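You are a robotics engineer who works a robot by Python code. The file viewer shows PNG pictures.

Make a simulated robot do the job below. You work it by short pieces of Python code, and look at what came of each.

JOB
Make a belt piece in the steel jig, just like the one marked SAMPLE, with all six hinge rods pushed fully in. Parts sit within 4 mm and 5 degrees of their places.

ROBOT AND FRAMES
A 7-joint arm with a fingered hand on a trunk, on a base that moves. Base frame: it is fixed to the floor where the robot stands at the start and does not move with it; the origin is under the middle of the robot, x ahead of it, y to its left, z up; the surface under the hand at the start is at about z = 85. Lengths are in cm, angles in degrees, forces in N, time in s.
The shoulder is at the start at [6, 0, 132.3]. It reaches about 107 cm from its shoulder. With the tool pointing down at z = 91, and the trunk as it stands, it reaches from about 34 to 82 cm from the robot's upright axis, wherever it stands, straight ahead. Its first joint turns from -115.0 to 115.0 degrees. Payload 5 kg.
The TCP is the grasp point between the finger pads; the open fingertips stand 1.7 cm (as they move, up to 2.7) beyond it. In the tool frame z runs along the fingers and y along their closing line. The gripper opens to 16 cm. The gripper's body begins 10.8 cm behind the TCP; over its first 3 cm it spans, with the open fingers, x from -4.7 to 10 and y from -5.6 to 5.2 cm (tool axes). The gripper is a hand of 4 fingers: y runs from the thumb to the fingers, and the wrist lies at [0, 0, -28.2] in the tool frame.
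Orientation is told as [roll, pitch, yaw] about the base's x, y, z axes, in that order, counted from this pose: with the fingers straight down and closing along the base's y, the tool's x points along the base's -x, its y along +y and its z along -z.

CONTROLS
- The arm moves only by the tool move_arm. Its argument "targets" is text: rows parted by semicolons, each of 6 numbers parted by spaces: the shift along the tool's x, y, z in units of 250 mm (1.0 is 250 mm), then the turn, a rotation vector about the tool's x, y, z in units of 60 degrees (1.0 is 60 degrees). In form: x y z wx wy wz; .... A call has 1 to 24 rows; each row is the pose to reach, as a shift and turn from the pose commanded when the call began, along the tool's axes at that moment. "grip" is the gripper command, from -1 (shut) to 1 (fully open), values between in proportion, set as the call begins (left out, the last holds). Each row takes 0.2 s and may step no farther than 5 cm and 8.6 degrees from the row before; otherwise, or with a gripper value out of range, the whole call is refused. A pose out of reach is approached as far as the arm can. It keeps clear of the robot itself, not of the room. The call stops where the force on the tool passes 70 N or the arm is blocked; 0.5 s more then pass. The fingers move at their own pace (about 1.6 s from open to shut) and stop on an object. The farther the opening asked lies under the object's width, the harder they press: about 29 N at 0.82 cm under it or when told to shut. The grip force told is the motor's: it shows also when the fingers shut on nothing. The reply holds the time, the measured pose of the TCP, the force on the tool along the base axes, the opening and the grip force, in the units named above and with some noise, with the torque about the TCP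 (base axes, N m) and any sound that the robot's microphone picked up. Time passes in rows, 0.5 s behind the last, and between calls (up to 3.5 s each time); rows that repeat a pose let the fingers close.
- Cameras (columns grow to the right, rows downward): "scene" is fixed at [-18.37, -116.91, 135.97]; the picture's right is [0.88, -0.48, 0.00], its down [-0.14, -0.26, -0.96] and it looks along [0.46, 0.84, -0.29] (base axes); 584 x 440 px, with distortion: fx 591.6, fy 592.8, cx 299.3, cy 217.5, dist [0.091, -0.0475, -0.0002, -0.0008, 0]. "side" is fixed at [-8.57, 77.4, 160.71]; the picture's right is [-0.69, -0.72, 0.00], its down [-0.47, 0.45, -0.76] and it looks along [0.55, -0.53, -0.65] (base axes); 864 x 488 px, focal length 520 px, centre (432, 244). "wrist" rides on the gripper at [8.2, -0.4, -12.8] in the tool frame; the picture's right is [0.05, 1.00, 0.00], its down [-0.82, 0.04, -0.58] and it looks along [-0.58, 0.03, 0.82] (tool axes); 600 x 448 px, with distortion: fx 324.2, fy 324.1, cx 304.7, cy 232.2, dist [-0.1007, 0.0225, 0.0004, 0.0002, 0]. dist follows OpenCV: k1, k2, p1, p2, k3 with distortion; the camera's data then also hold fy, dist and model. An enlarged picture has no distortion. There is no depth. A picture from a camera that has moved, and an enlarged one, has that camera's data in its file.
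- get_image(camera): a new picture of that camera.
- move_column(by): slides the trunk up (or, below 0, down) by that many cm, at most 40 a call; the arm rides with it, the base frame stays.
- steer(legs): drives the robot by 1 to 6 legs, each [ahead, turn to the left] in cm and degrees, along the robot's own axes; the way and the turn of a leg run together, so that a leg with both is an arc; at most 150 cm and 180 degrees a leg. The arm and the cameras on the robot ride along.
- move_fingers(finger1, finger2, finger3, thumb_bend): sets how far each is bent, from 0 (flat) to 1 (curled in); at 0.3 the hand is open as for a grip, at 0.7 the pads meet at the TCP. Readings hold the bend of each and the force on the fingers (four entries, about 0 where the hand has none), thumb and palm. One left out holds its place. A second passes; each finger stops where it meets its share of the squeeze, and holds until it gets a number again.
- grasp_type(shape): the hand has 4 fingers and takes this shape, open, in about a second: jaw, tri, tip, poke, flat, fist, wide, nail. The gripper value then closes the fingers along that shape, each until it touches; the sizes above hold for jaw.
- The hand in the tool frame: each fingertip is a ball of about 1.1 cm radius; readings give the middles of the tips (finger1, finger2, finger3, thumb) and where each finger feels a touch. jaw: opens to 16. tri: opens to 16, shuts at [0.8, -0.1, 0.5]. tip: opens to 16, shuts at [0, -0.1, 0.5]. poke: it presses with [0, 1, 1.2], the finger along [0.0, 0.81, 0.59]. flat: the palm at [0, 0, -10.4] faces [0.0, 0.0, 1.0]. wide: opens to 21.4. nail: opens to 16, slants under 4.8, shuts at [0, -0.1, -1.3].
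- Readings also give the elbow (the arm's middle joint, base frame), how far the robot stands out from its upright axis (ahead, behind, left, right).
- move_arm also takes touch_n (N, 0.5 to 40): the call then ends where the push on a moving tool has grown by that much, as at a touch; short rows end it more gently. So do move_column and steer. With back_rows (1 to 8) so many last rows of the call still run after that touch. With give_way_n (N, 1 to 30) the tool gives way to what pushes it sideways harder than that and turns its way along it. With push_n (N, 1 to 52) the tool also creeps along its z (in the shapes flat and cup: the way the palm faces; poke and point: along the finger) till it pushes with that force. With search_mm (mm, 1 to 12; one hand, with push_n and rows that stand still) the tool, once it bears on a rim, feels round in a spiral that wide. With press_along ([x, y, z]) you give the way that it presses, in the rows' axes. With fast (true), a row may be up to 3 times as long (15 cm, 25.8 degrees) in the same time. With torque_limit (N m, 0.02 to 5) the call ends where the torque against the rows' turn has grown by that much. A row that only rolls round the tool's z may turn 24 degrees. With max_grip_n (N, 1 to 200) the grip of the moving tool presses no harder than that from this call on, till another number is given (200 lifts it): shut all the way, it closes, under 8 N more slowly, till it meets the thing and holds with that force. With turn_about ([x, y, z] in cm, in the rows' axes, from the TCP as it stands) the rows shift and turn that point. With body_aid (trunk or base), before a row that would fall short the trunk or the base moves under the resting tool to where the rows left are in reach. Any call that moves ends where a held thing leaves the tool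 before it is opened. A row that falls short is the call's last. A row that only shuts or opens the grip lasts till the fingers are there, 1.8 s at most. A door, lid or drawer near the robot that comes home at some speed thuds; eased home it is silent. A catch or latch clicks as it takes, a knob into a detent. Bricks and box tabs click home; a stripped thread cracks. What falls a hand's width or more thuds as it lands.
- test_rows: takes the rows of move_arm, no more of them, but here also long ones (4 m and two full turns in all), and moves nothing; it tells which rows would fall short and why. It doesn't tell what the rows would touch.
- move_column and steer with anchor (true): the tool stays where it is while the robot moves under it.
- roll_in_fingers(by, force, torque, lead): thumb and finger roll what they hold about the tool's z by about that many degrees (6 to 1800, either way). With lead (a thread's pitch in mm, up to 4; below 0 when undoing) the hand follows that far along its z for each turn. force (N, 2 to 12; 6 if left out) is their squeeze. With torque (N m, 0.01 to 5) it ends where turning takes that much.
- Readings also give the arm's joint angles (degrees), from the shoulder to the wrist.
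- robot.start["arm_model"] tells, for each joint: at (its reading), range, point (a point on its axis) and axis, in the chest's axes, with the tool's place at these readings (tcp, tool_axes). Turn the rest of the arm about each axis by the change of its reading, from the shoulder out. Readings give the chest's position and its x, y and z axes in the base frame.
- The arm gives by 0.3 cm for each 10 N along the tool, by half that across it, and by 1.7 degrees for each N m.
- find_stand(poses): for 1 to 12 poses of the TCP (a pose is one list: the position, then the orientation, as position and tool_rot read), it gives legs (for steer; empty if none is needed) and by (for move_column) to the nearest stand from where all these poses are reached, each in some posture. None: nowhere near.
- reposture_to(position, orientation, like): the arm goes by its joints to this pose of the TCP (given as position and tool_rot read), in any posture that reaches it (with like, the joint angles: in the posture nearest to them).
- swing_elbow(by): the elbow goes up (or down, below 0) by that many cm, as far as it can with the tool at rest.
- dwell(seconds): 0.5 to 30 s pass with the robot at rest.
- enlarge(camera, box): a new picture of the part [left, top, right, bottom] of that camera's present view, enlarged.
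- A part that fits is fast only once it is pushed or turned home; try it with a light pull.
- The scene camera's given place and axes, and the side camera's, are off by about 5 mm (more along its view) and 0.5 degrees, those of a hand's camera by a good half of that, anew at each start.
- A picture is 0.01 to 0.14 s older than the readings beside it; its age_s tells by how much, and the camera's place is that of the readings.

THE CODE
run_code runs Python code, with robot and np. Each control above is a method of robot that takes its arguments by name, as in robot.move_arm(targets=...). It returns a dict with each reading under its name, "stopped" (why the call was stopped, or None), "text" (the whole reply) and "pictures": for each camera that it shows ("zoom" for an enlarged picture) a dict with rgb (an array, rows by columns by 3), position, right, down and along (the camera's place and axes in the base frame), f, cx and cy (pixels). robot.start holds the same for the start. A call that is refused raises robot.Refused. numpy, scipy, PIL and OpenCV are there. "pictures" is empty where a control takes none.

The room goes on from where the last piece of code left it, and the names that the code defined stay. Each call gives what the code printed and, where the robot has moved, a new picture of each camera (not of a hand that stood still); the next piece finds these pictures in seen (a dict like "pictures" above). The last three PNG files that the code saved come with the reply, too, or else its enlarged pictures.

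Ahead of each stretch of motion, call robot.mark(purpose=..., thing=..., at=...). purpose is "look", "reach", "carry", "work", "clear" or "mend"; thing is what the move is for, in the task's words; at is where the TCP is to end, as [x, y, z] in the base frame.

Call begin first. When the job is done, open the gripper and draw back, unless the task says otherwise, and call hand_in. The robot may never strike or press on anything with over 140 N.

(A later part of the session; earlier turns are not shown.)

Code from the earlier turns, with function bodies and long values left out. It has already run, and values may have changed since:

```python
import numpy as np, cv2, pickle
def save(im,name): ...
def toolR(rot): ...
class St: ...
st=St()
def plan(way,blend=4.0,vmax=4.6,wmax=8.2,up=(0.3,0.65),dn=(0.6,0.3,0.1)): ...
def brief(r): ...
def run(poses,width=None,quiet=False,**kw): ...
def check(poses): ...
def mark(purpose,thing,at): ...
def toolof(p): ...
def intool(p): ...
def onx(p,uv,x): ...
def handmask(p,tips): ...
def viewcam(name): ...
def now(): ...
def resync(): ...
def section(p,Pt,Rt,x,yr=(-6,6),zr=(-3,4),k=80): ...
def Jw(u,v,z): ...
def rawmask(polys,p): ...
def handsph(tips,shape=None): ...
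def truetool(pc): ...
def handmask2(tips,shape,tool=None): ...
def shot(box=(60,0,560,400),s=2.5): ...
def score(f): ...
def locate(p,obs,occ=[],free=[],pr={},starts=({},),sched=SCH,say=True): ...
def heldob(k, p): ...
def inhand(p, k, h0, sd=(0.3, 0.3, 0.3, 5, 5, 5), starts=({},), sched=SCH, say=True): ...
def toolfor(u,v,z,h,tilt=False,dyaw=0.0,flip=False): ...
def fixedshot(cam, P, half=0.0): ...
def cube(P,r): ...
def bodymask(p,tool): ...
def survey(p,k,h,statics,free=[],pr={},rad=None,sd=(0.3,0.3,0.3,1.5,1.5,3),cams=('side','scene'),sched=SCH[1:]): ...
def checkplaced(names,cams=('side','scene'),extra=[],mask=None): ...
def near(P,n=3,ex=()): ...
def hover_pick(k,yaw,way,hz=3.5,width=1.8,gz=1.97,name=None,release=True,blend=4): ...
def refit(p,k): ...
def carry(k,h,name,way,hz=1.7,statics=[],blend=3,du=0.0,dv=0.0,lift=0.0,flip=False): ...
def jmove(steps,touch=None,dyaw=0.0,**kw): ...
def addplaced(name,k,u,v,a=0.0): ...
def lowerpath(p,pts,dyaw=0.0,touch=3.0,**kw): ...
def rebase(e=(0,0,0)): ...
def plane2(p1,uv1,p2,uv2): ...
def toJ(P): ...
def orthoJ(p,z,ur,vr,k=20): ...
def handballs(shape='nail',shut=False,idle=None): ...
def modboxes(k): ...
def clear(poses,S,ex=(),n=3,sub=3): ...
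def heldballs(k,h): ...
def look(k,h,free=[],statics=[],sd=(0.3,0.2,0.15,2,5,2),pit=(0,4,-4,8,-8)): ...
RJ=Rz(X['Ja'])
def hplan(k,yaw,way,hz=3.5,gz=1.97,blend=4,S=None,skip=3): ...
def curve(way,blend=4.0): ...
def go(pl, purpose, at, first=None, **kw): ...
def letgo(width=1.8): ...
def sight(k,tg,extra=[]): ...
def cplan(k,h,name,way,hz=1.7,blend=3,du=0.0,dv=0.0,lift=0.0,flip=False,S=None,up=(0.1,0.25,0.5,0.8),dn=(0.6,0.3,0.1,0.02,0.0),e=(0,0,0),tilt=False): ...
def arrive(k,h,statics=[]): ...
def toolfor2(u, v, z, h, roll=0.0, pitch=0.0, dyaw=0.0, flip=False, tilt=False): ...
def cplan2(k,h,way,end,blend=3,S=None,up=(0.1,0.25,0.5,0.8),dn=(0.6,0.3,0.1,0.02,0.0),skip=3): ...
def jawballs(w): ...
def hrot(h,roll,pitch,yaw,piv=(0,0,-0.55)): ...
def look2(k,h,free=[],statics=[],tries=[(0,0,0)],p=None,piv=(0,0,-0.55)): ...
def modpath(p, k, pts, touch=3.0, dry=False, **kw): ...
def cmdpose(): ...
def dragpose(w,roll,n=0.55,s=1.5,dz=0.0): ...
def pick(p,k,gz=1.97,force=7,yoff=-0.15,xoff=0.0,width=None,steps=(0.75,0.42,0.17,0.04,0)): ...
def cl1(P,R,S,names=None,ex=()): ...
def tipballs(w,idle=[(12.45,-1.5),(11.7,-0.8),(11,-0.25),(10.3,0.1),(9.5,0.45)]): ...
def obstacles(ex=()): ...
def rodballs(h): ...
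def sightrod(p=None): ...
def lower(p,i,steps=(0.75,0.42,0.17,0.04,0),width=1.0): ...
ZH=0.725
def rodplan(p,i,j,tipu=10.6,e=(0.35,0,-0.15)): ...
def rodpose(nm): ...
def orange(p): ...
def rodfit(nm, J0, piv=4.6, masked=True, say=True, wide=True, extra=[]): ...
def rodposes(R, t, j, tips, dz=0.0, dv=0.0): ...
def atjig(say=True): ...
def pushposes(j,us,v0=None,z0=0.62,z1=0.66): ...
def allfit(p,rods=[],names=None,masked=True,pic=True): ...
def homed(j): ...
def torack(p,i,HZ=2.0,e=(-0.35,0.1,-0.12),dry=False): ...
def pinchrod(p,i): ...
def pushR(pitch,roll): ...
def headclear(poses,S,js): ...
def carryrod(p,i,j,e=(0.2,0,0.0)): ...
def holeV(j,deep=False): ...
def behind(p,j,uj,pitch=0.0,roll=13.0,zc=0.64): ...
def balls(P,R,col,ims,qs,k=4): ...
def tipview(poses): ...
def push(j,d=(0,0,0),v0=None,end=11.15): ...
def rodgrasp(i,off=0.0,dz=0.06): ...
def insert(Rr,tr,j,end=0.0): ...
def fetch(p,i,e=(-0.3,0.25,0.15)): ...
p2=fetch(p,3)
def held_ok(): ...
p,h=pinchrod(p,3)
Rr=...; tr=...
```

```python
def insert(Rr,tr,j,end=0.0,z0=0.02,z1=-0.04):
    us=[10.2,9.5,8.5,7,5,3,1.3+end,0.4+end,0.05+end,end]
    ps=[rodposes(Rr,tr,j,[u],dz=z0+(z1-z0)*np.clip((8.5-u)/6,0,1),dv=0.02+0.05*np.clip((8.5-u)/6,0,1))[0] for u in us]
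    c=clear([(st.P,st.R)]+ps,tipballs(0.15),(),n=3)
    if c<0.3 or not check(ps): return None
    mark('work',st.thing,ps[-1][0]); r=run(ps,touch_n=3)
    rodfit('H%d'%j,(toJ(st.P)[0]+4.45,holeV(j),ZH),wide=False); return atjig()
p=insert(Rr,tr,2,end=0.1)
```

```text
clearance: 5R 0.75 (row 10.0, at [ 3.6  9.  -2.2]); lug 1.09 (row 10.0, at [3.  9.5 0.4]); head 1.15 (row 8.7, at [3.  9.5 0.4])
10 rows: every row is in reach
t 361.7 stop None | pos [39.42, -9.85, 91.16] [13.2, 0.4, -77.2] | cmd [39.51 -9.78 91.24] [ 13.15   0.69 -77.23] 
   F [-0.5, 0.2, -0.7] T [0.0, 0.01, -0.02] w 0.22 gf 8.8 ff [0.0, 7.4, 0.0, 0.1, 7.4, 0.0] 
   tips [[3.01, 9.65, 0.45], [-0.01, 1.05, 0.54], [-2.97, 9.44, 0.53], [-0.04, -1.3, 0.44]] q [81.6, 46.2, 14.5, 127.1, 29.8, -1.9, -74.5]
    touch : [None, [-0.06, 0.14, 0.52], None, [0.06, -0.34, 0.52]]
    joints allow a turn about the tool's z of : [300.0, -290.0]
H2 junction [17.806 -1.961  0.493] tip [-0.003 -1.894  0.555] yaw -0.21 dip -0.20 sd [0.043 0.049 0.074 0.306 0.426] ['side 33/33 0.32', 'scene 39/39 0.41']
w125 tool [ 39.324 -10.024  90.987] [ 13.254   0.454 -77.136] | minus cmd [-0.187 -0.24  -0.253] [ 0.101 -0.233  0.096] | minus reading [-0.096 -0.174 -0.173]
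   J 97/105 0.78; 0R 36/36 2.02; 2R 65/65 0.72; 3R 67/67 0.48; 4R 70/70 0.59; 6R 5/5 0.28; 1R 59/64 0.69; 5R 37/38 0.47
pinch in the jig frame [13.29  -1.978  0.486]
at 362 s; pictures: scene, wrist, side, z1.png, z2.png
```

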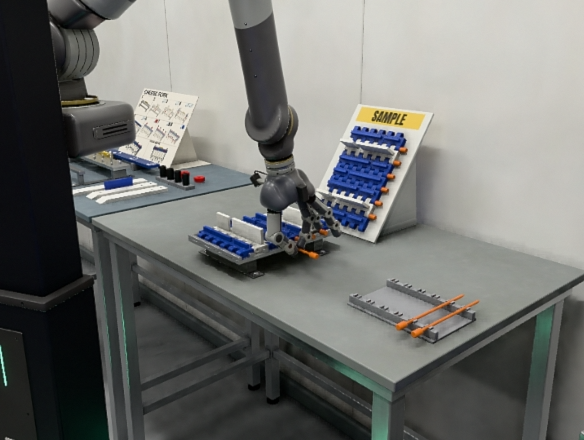

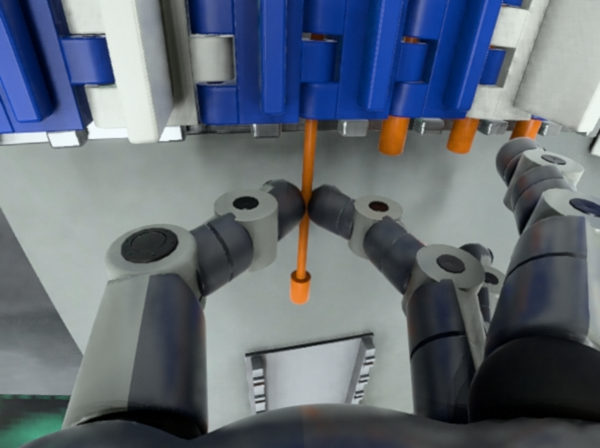

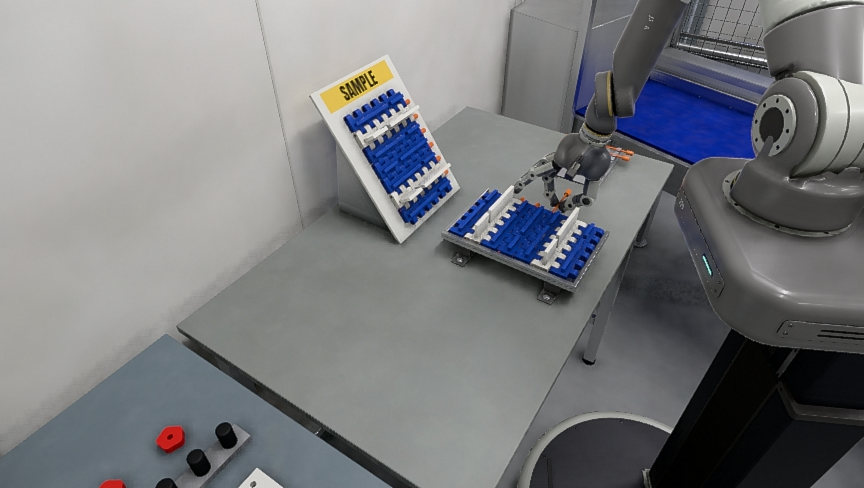

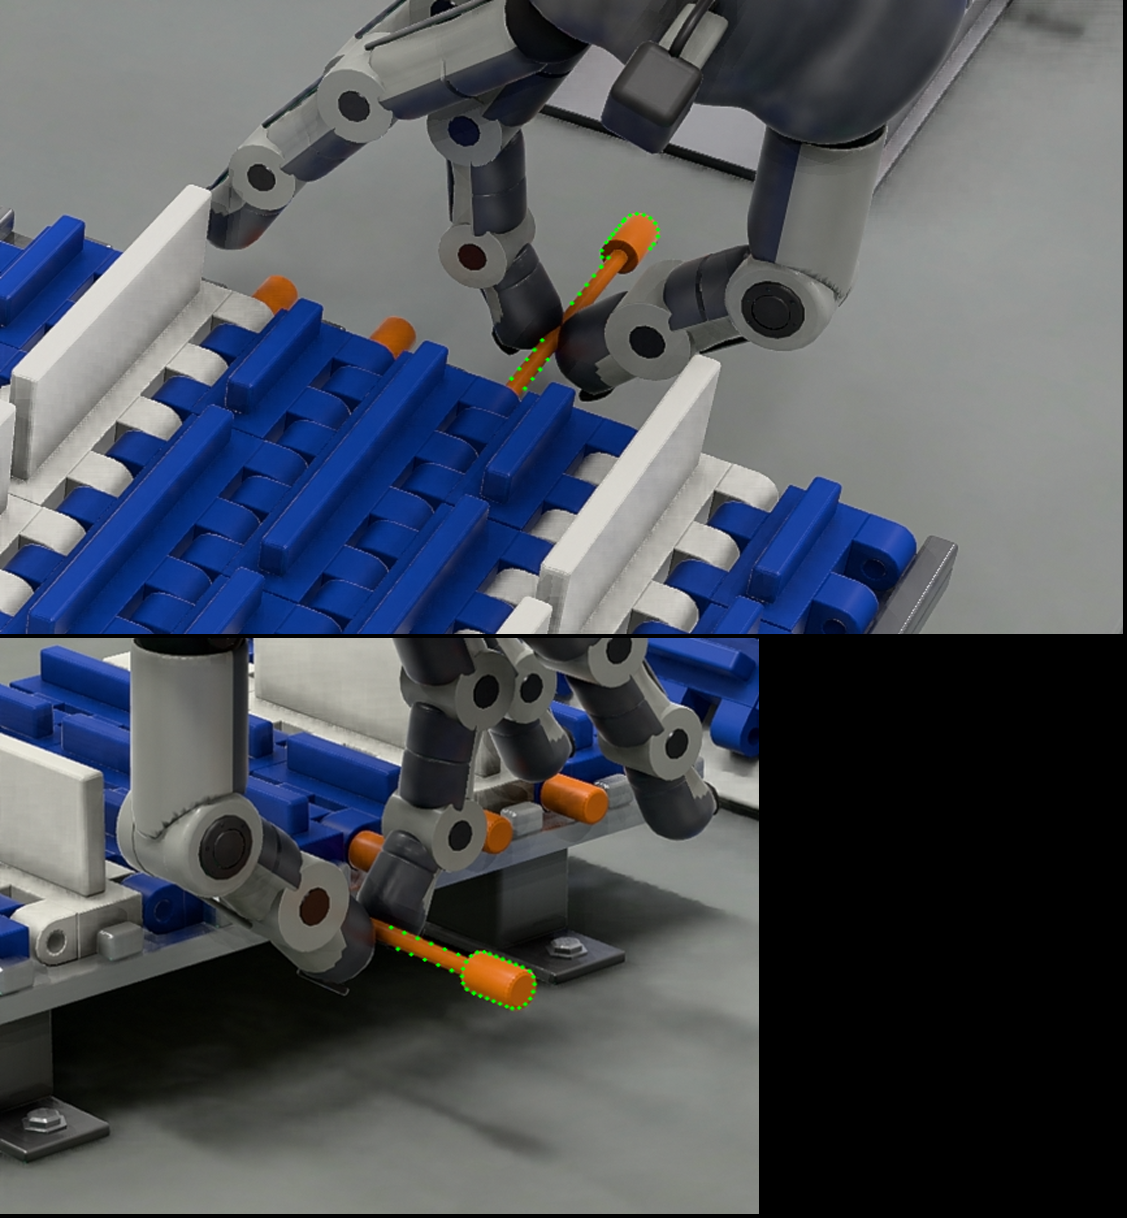

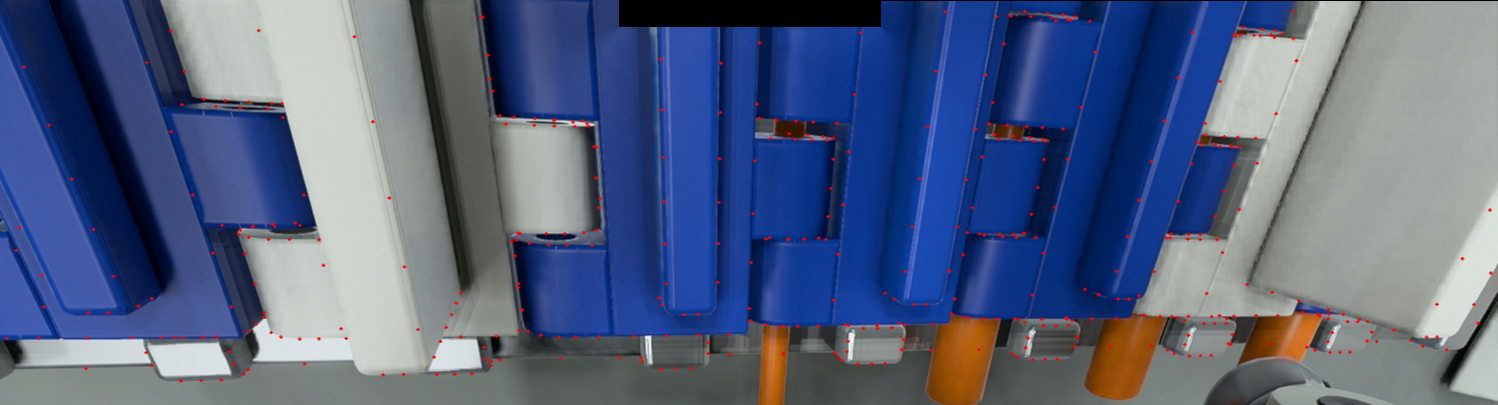

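```python
r=behind(p,2,17.8,pitch=15,roll=11,zc=0.74)
if r: tipview([(st.P,st.R),(np.array(r['position'])+[-0.17,-0.15,-0.03],toolR(r['tool_rot']))])
```

```text
clearance: 5R 1.41 (row 0.0, at [ 3.  11.5 -2. ]); head 1.72 (row 0.0, at [0.  2.7 0.5]); lug 2.05 (row 0.0, at [ 0.6 -4.  -1.7])
8 rows: every row is in reach
t 364.4 stop None | pos [41.29, -17.84, 91.11] [10.9, 15.2, -77.3] | cmd [ 41.05 -17.96  91.15] [ 11.    15.   -77.25] 
   F [-0.4, 0.0, -0.5] T [-0.01, -0.04, 0.0] w 2.47 gf 0.1 ff [0.0, 0.0, 0.1, 0.0, 0.0, 0.0] 
   tips [[3.01, 12.39, -1.5], [0.0, 2.21, 0.62], [-2.99, 12.47, -1.49], [-0.06, -2.49, 0.29]] q [83.8, 52.5, 4.8, 105.5, 18.7, 35.8, -86.8]
    joints allow a turn about the tool's z of : [310.0, -130.0]
H2 junction [17.47  -1.95   0.656] tip [-0.338 -1.945  0.663] yaw -0.02 dip -0.02 sd [0.142 0.049 0.058 0.311 0.461] ['side 53/53 0.40', 'scene 8/8 0.28']
push point by reading [21.34  -1.896  0.667] by command [21.3   -1.953  0.74 ]
at 364 s; pictures: scene, wrist, side, z1.png, z2.png, z3.png
```

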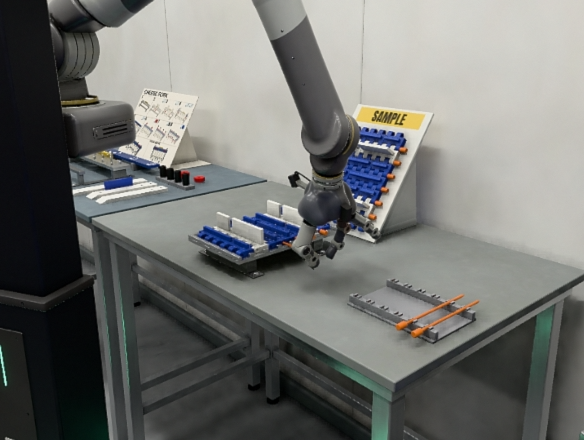

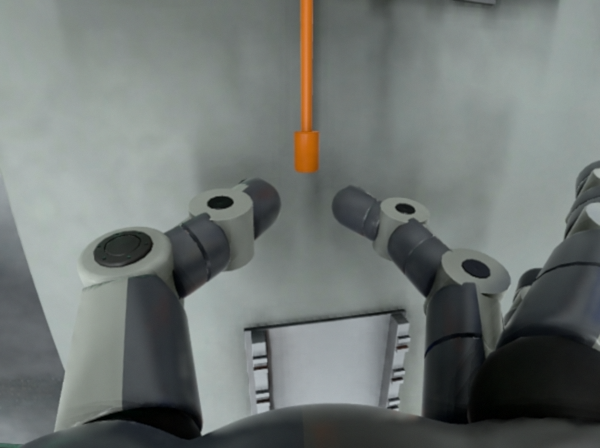

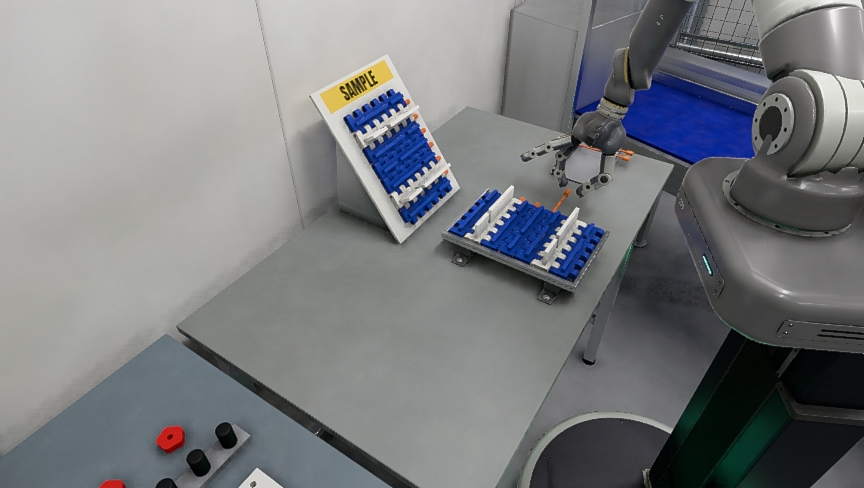

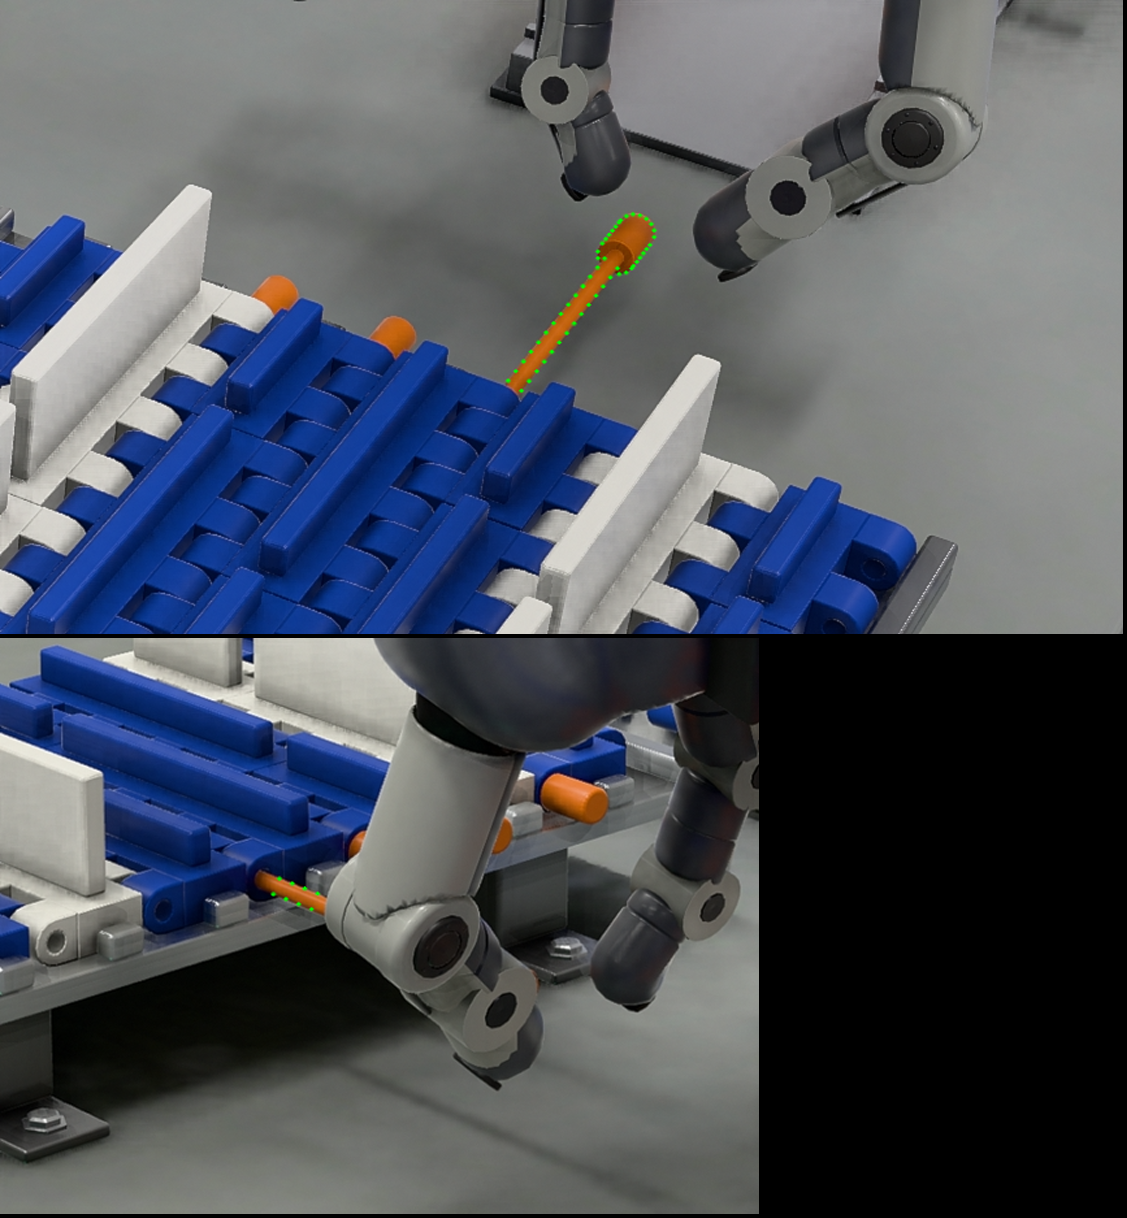

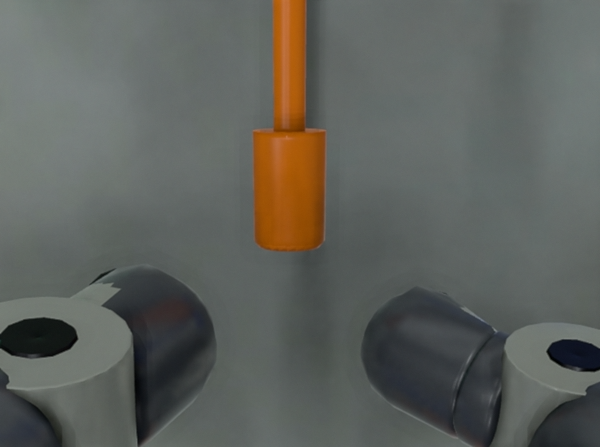

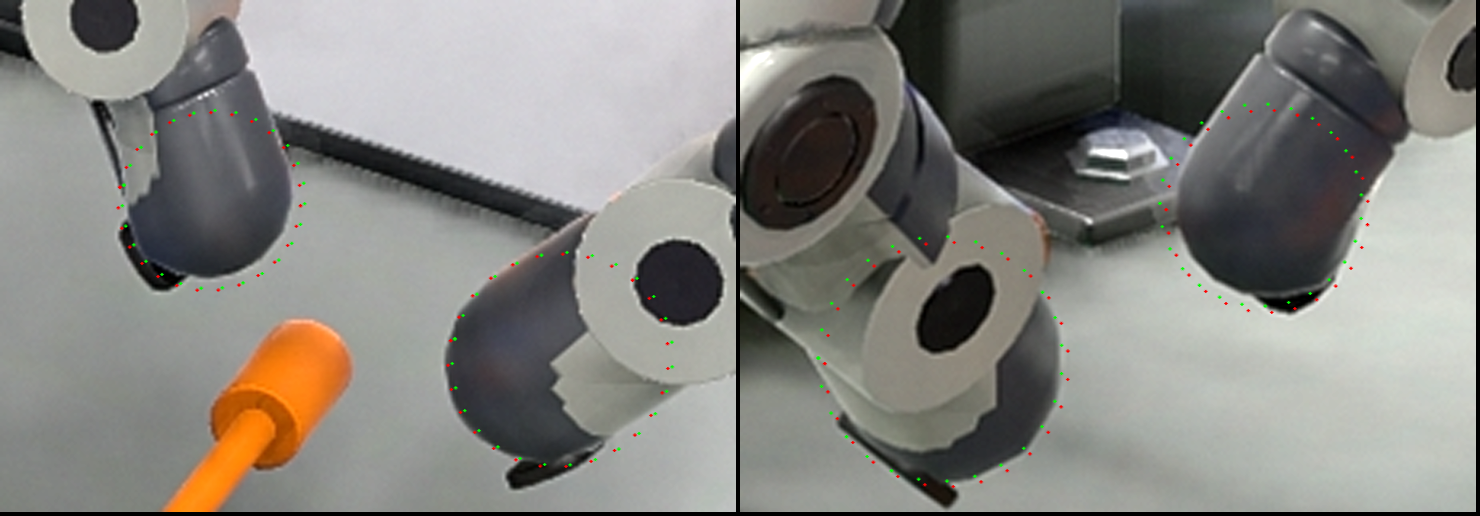

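```python
p=push(2,d=(0.03,0.08,-0.04),v0=-1.95,end=11.17)
```

```text
clearance: plate 0.54 (row 10.0, at [ 0.  -1.5  0.4]); lug 0.67 (row 10.0, at [ 0.  -1.5  0.4]); head 0.89 (row 10.0, at [ 0.   2.1 -0.1])
15 rows: every row is in reach
t 370.4 stop None | pos [38.95, -8.02, 91.24] [10.9, 15.1, -77.3] | cmd [38.84 -8.08 91.07] [ 11.    15.   -77.25] 
   F [0.2, -2.6, 0.2] T [-0.04, 0.02, -0.04] w 0.34 gf 0.2 ff [0.0, 1.1, 0.0, 0.0, 1.5, 0.0] 
   tips [[3.07, 12.53, -1.53], [0.05, 1.15, 0.66], [-3.05, 12.15, -1.3], [0.06, -1.49, 0.4]] q [82.0, 48.5, 11.1, 119.8, 27.0, 21.5, -83.0]
    touch : [None, [0.59, 0.5, 0.79], None, [0.59, -0.52, 0.69]]
    joints allow a turn about the tool's z of : [300.0, -160.0]
pinch in the jig frame [11.188 -2.13   0.566]
  0L(0.02,-0.12,-0.1) 0R(0.03,-0.09,-0.5) 1L(-0.00,-0.12,-0.8) 1R(0.04,-0.00,0.2) 2L(-0.03,-0.03,0.4) 2R(-0.02,-0.03,0.1) 3L(-0.06,-0.07,0.2) 3R(-0.14,-0.03,-0.0) 4L(-0.08,-0.08,0.1) 4R(-0.12,0.01,-0.3) 5L(-0.08,-0.09,0.3) 5R(-0.13,0.01,-0.2) 6L(-0.06,0.05,-0.0) 6R(-0.14,0.06,-0.6)
   H3 junction [8.808 1.937 0.6  ] belt side 8.83 gap -0.02 ['side 12/14 0.93', 'w126 19/19 0.23']
   H4 junction [8.775 5.661 0.651] belt side 8.83 gap -0.05 ['side 13/13 0.91', 'scene 17/17 0.24', 'w126 19/19 0.34']
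   H5 junction [8.78  9.551 0.677] belt side 8.81 gap -0.03 ['scene 28/28 0.42', 'w126 19/19 0.30']
   H2 junction [ 8.792 -1.981  0.62 ] belt side 8.82 gap -0.02 ['side 10/10 0.27', 'w126 17/17 0.33']
push point [11.193 -2.027  0.596]
at 370 s; pictures: scene, wrist, side, z2.png, z1.png
```

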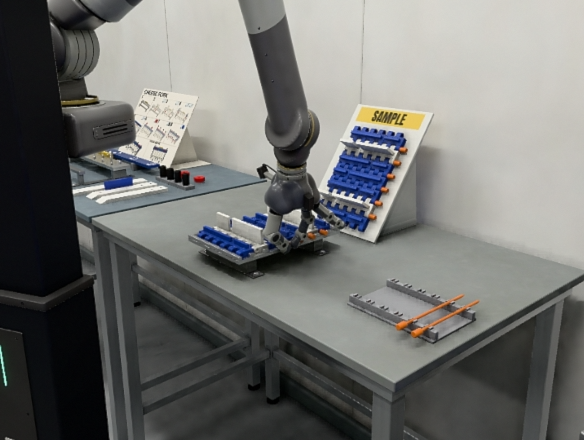

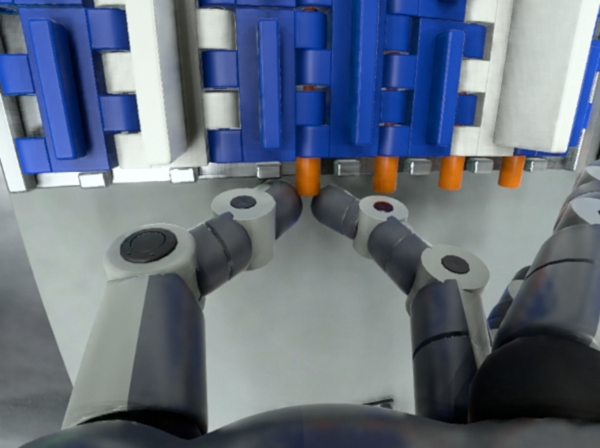

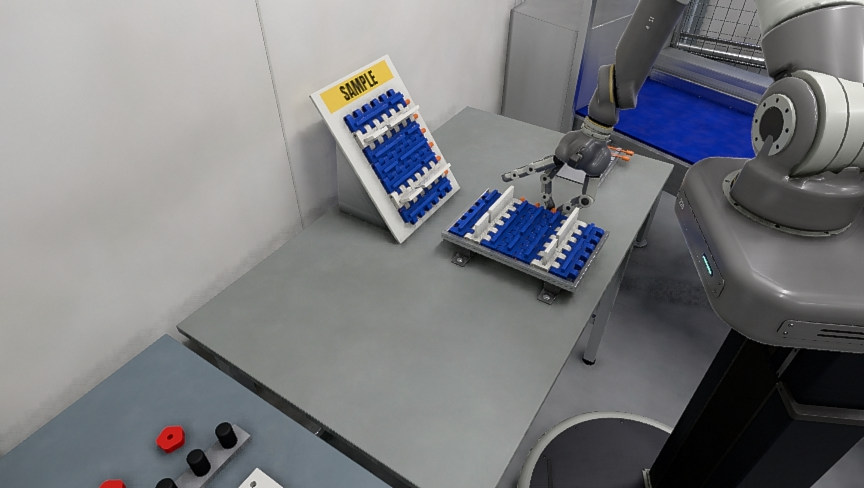

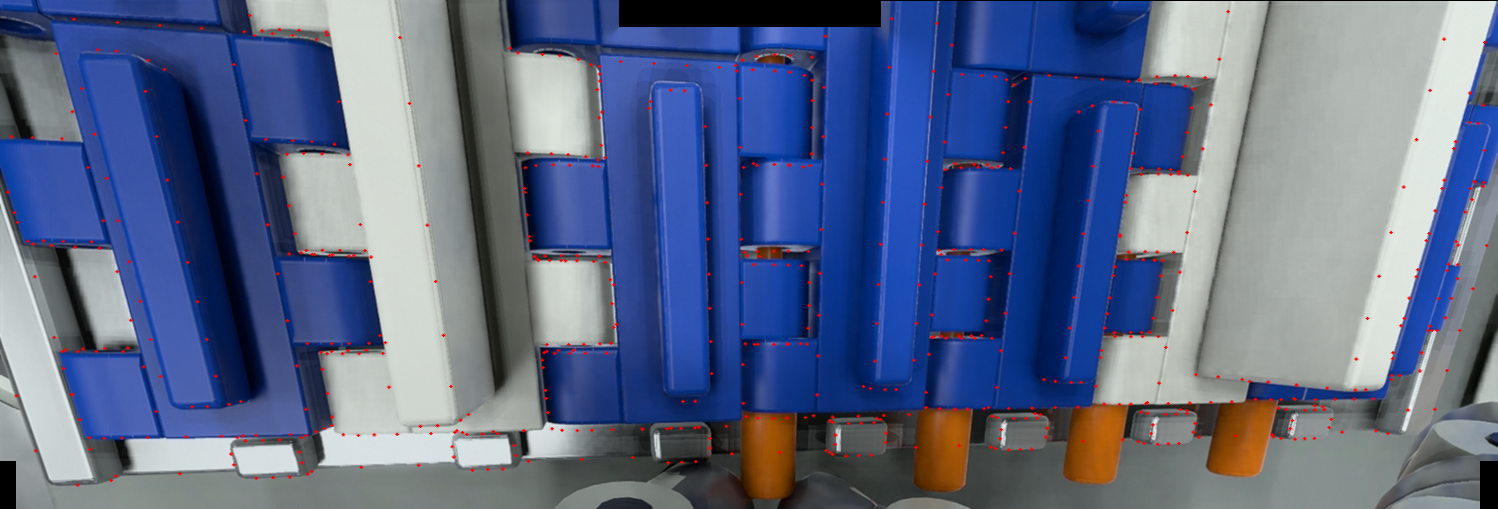

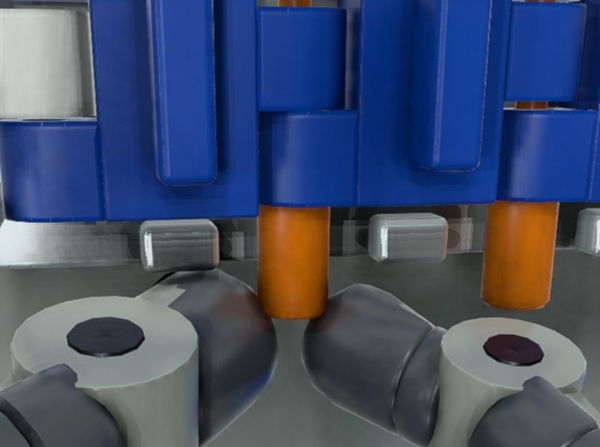

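```python
p2=fetch(p,4,e=(-0.35,0.2,0.05))
if p2: p=p2
```

```text
clearance: R4 0.53 (row 15.0, at [ 0.  -1.8  0.5]); R5 1.16 (row 15.0, at [0.  1.6 0.7]); rack post 1.27 (row 15.0, at [ 0.  -1.8  0.5]); rack bar 1.48 (row 15.0, at [ 0.  -1.8  0.5])
18 rows: every row is in reach
t 374.2 stop None | pos [47.05, -42.75, 89.8] [12.8, 0.1, -167.0] | cmd [ 46.7  -42.96  89.78] [  13.      0.   -167.25] 
   F [-0.4, 0.3, 0.5] T [0.0, 0.0, -0.03] w 1.11 gf 0.1 ff [0.1, 0.0, 0.1, 0.0, 0.0, 0.0] 
   tips [[3.07, 12.53, -1.53], [0.01, 1.54, 0.61], [-3.05, 12.15, -1.3], [0.04, -1.8, 0.39]] q [59.7, 72.0, -37.4, 76.3, 37.9, 41.6, -4.5]
    joints allow a turn about the tool's z of : [200.0, -220.0]
w127 tool [ 46.645 -42.819  89.781] [  12.829   -0.008 -167.101] | minus cmd [ 0.297 -0.055 -0.053] [-0.171 -0.008  0.15 ] | minus reading [-0.405 -0.069 -0.019]
   R4 69/69 0.37; R5 60/60 0.33
hover error [0.119 0.277 1.947]
t 375.7 stop None | pos [46.64, -42.7, 87.94] [13.0, 0.0, -167.4] | cmd [ 46.35 -42.76  87.83] [  13.      0.   -167.25] 
   F [-0.6, -0.3, -0.3] T [0.0, 0.02, 0.01] w 1.11 gf 0.1 ff [0.1, 0.0, 0.0, 0.0, 0.1, 0.0] 
   tips [[3.07, 12.53, -1.53], [0.01, 1.54, 0.61], [-3.05, 12.15, -1.3], [0.04, -1.8, 0.39]] q [60.0, 73.7, -36.6, 76.0, 39.1, 39.8, -4.0]
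    joints allow a turn about the tool's z of : [200.0, -230.0]
w128 tool [ 46.212 -42.725  87.892] [  12.998   -0.051 -167.424] | minus cmd [-0.137  0.038  0.058] [-0.002 -0.051 -0.173] | minus reading [-0.428 -0.025 -0.048]
   R4 74/74 0.50; R5 59/59 0.27
error in tool axes [-0.125 -0.053 -0.071]
at 376 s; pictures: scene, wrist, side, z1.png, z2.png
```

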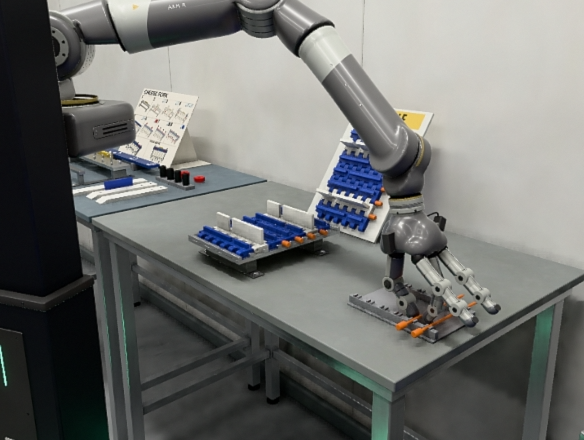

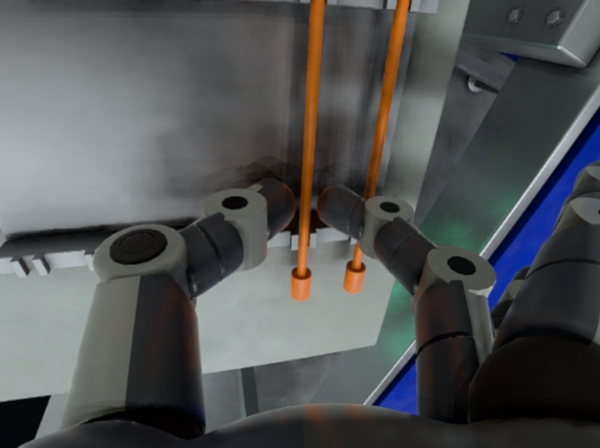

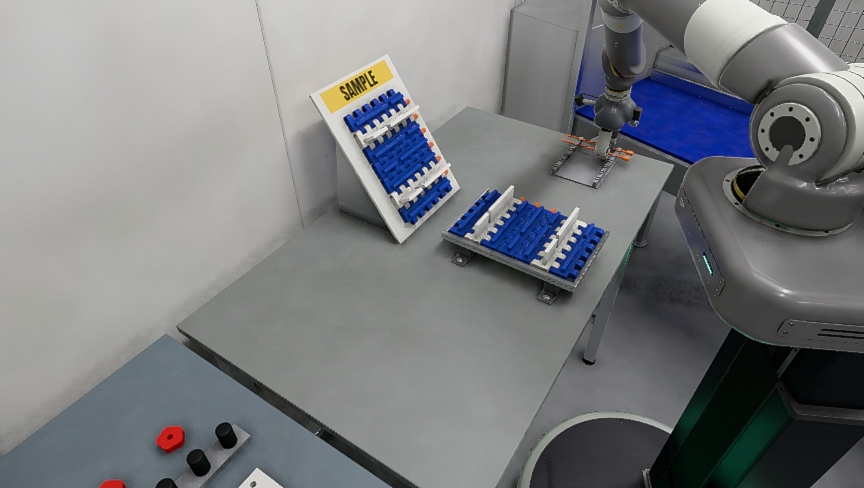

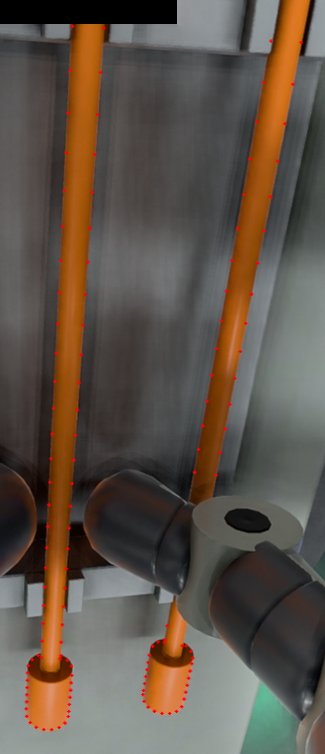

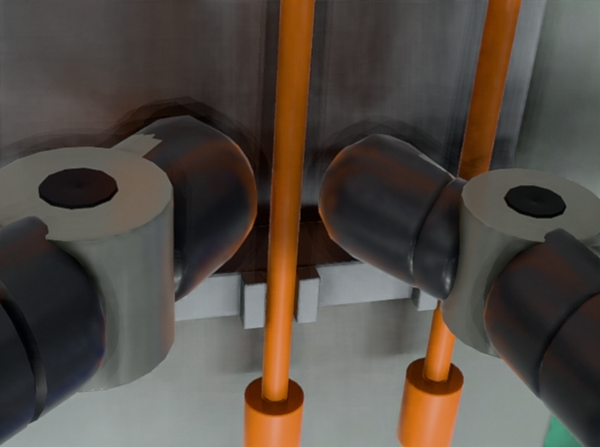

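```python
p,h=pinchrod(p,4)
if held_ok(): Rr,tr=carryrod(p,4,1,e=(0.15,-0.1,-0.15))
```

```text
t 376.5 stop None | pos [46.87, -42.67, 87.95] [13.0, 0.0, -167.4] | cmd [ 46.35 -42.76  87.83] [  13.      0.   -167.25] 
   F [-0.4, 0.6, 0.3] T [-0.02, 0.0, 0.0] w 0.17 gf 9.4 ff [0.0, 2.1, 0.0, 0.1, 2.1, 0.0] 
   tips [[3.07, 12.53, -1.53], [0.0, 1.02, 0.62], [-3.03, 11.9, -1.06], [-0.03, -1.39, 0.4]] q [60.0, 73.8, -36.7, 75.7, 39.0, 39.9, -3.9]
    touch : [None, [0.03, 0.13, 0.6], None, [0.0, -0.33, 0.6]]
    joints allow a turn about the tool's z of : [200.0, -230.0]
w129 tool [ 46.503 -42.633  88.049] [  13.102   -0.019 -167.462] | minus cmd [0.155 0.131 0.215] [ 0.102 -0.019 -0.211] | minus reading [-0.367  0.037  0.099]
   R4 67/67 0.39; R5 56/56 0.22
error in tool axes [ 0.18  -0.042 -0.23 ]
w129 in hand [  4.26   -0.046  -0.5    -0.      0.021 180.205] sd [0.097 0.014 0.088 0.1   0.924 0.101] 66 / 66 0.54 px
   clearance: rack post 1.63 (row 0.0, at [ 0.  -1.4  0.4]); rack bar 1.94 (row 0.0, at [ 0.  -1.4  0.4]); R5 2.08 (row 0.0, at [0.  1.2 0.6])
   clearance: plate 0.82 (row 15.0, at [13.3 -0.1  0.5]); lug 1.19 (row 15.0, at [13.3 -0.1  0.5]); 2R 1.53 (row 15.0, at [13.3 -0.1  0.5])
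19 rows: every row is in reach
t 380.5 stop None | pos [38.16, -21.33, 91.17] [13.4, 0.3, -77.2] | cmd [ 37.85 -21.15  91.37] [ 13.1   -0.02 -77.45] 
   F [0.0, -0.1, -0.6] T [0.0, 0.04, 0.0] w 0.26 gf 9.0 ff [0.1, 7.0, 0.0, 0.0, 7.1, 0.0] 
   tips [[2.99, 9.92, 0.23], [0.0, 1.02, 0.62], [-3.01, 10.3, 0.07], [0.05, -1.29, 0.31]] q [91.4, 48.2, 10.9, 118.0, 21.2, 9.4, -83.2]
    touch : [None, [0.04, 0.26, 0.6], None, [0.05, -0.32, 0.57]]
    joints allow a turn about the tool's z of : [310.0, -170.0]
hole at V -5.73 z 0.72
H1 junction [28.65  -5.907  0.622] tip [10.842 -5.893  0.602] yaw -0.04 dip 0.06 sd [0.035 0.021 0.037 0.148 0.223] ['side 65/65 0.39', 'scene 46/46 0.34']
at 381 s; pictures: scene, wrist, side, z2.png, z1.png
```

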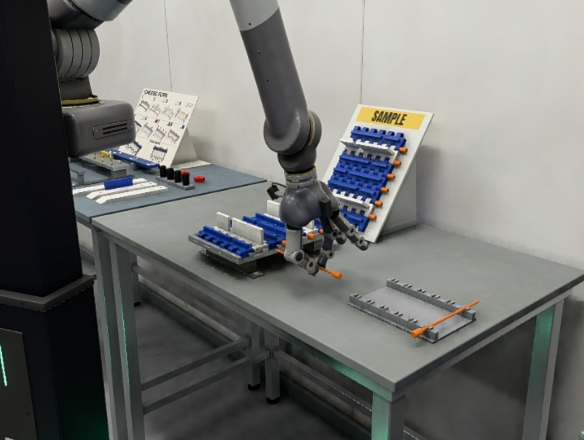

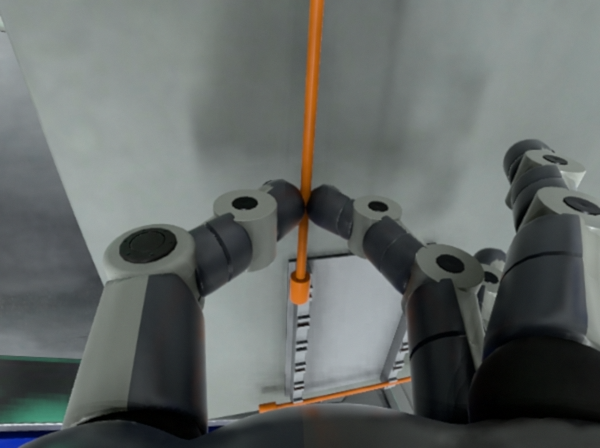

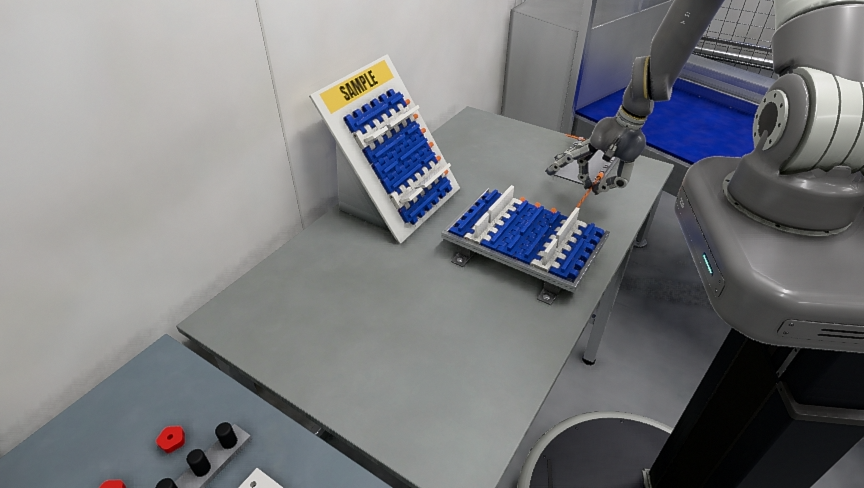

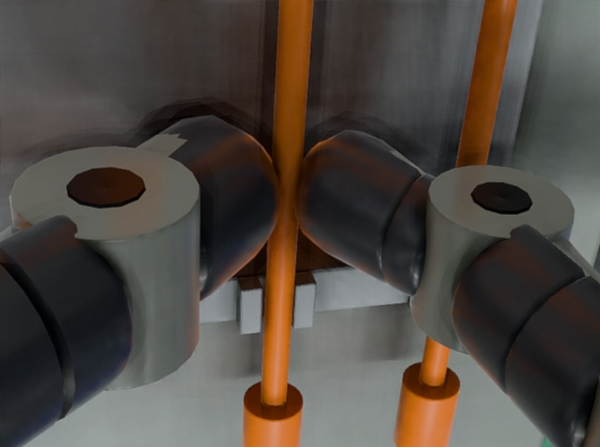

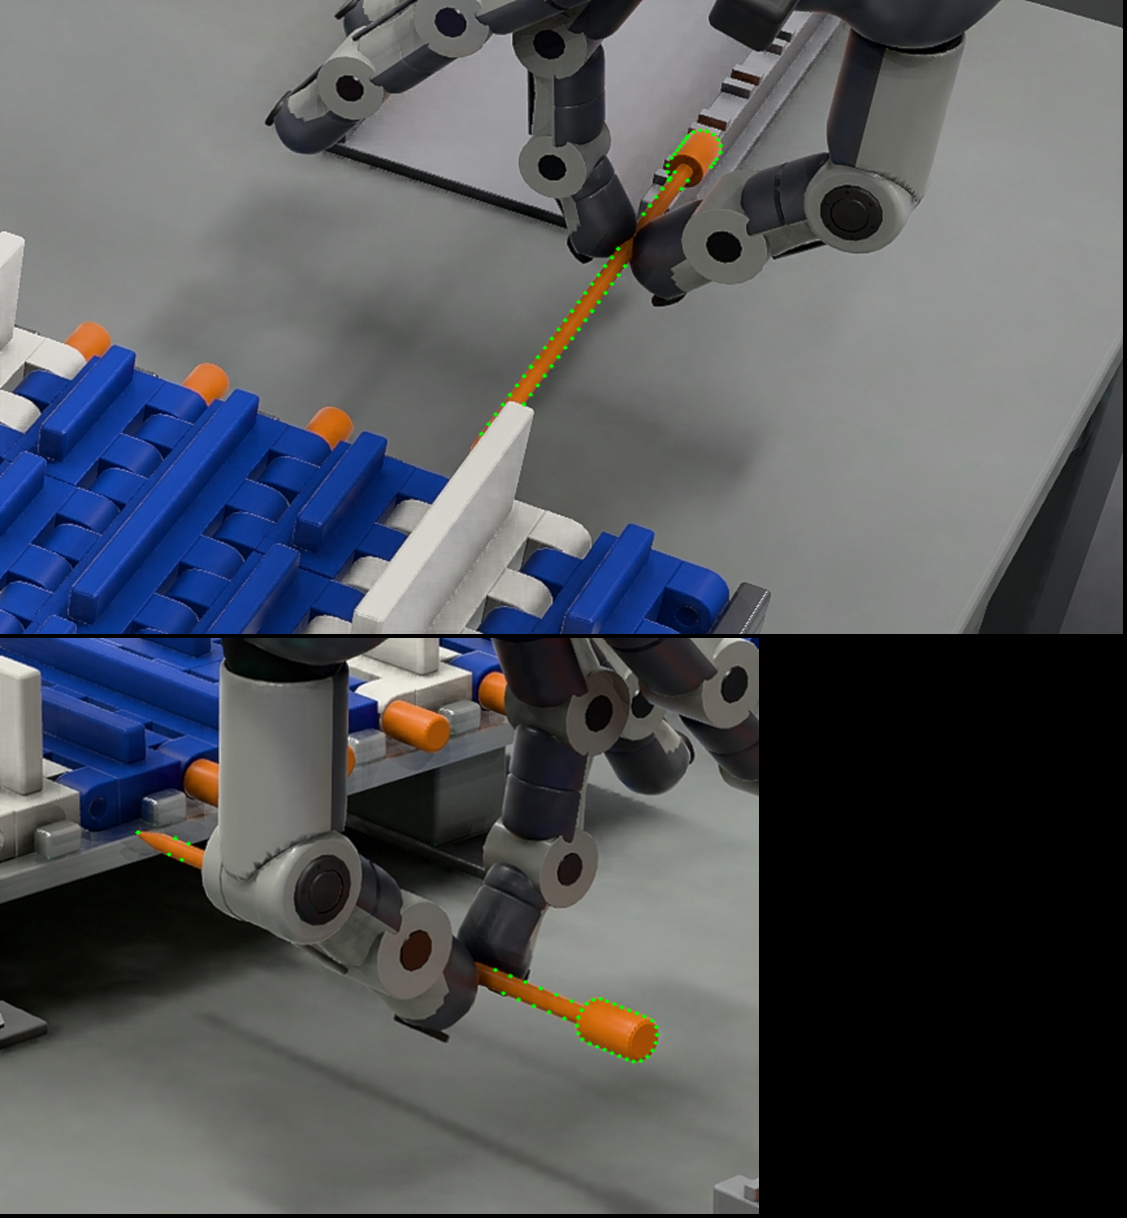

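```python
p=insert(Rr,tr,1,end=0.1,z0=0.02,z1=0.0)
```

```text
clearance: lug 1.17 (row 10.0, at [3.  9.5 0.4]); 4R 1.17 (row 10.0, at [3.  9.5 0.4]); head 1.19 (row 10.0, at [3.  9.5 0.4])
10 rows: every row is in reach
t 385.3 stop None | pos [36.0, -10.86, 91.41] [13.3, 0.2, -76.9] | cmd [ 35.86 -10.72  91.33] [ 13.1    0.04 -77.41] 
   F [-0.2, -0.2, 0.3] T [-0.03, 0.01, -0.01] w 0.26 gf 8.9 ff [0.1, 7.0, 0.0, 0.0, 7.0, 0.0] 
   tips [[2.99, 9.92, 0.23], [0.0, 1.02, 0.62], [-3.01, 10.3, 0.07], [0.05, -1.29, 0.31]] q [88.7, 45.6, 17.4, 131.5, 26.8, -5.2, -75.2]
    touch : [None, [0.0, 0.26, 0.58], None, [-0.01, -0.26, 0.52]]
    joints allow a turn about the tool's z of : [300.0, -290.0]
H1 junction [17.939 -5.682  0.859] tip [ 0.13  -5.761  0.813] yaw 0.26 dip 0.15 sd [0.047 0.048 0.072 0.314 0.424] ['side 34/34 0.42', 'scene 39/39 0.42']
w130 tool [ 35.737 -10.998  91.312] [ 13.329   0.227 -76.842] | minus cmd [-0.123 -0.28  -0.014] [0.227 0.183 0.563] | minus reading [-0.263 -0.138 -0.098]
   J 111/123 0.85; 0R 66/66 0.90; 2R 66/66 0.53; 3R 63/63 0.61; 4R 59/59 0.67; 6R 5/5 0.17; 1R 60/62 0.96; 5R 27/29 0.33
pinch in the jig frame [13.451 -5.692  0.811]
at 385 s; pictures: scene, wrist, side, z1.png, z2.png
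```

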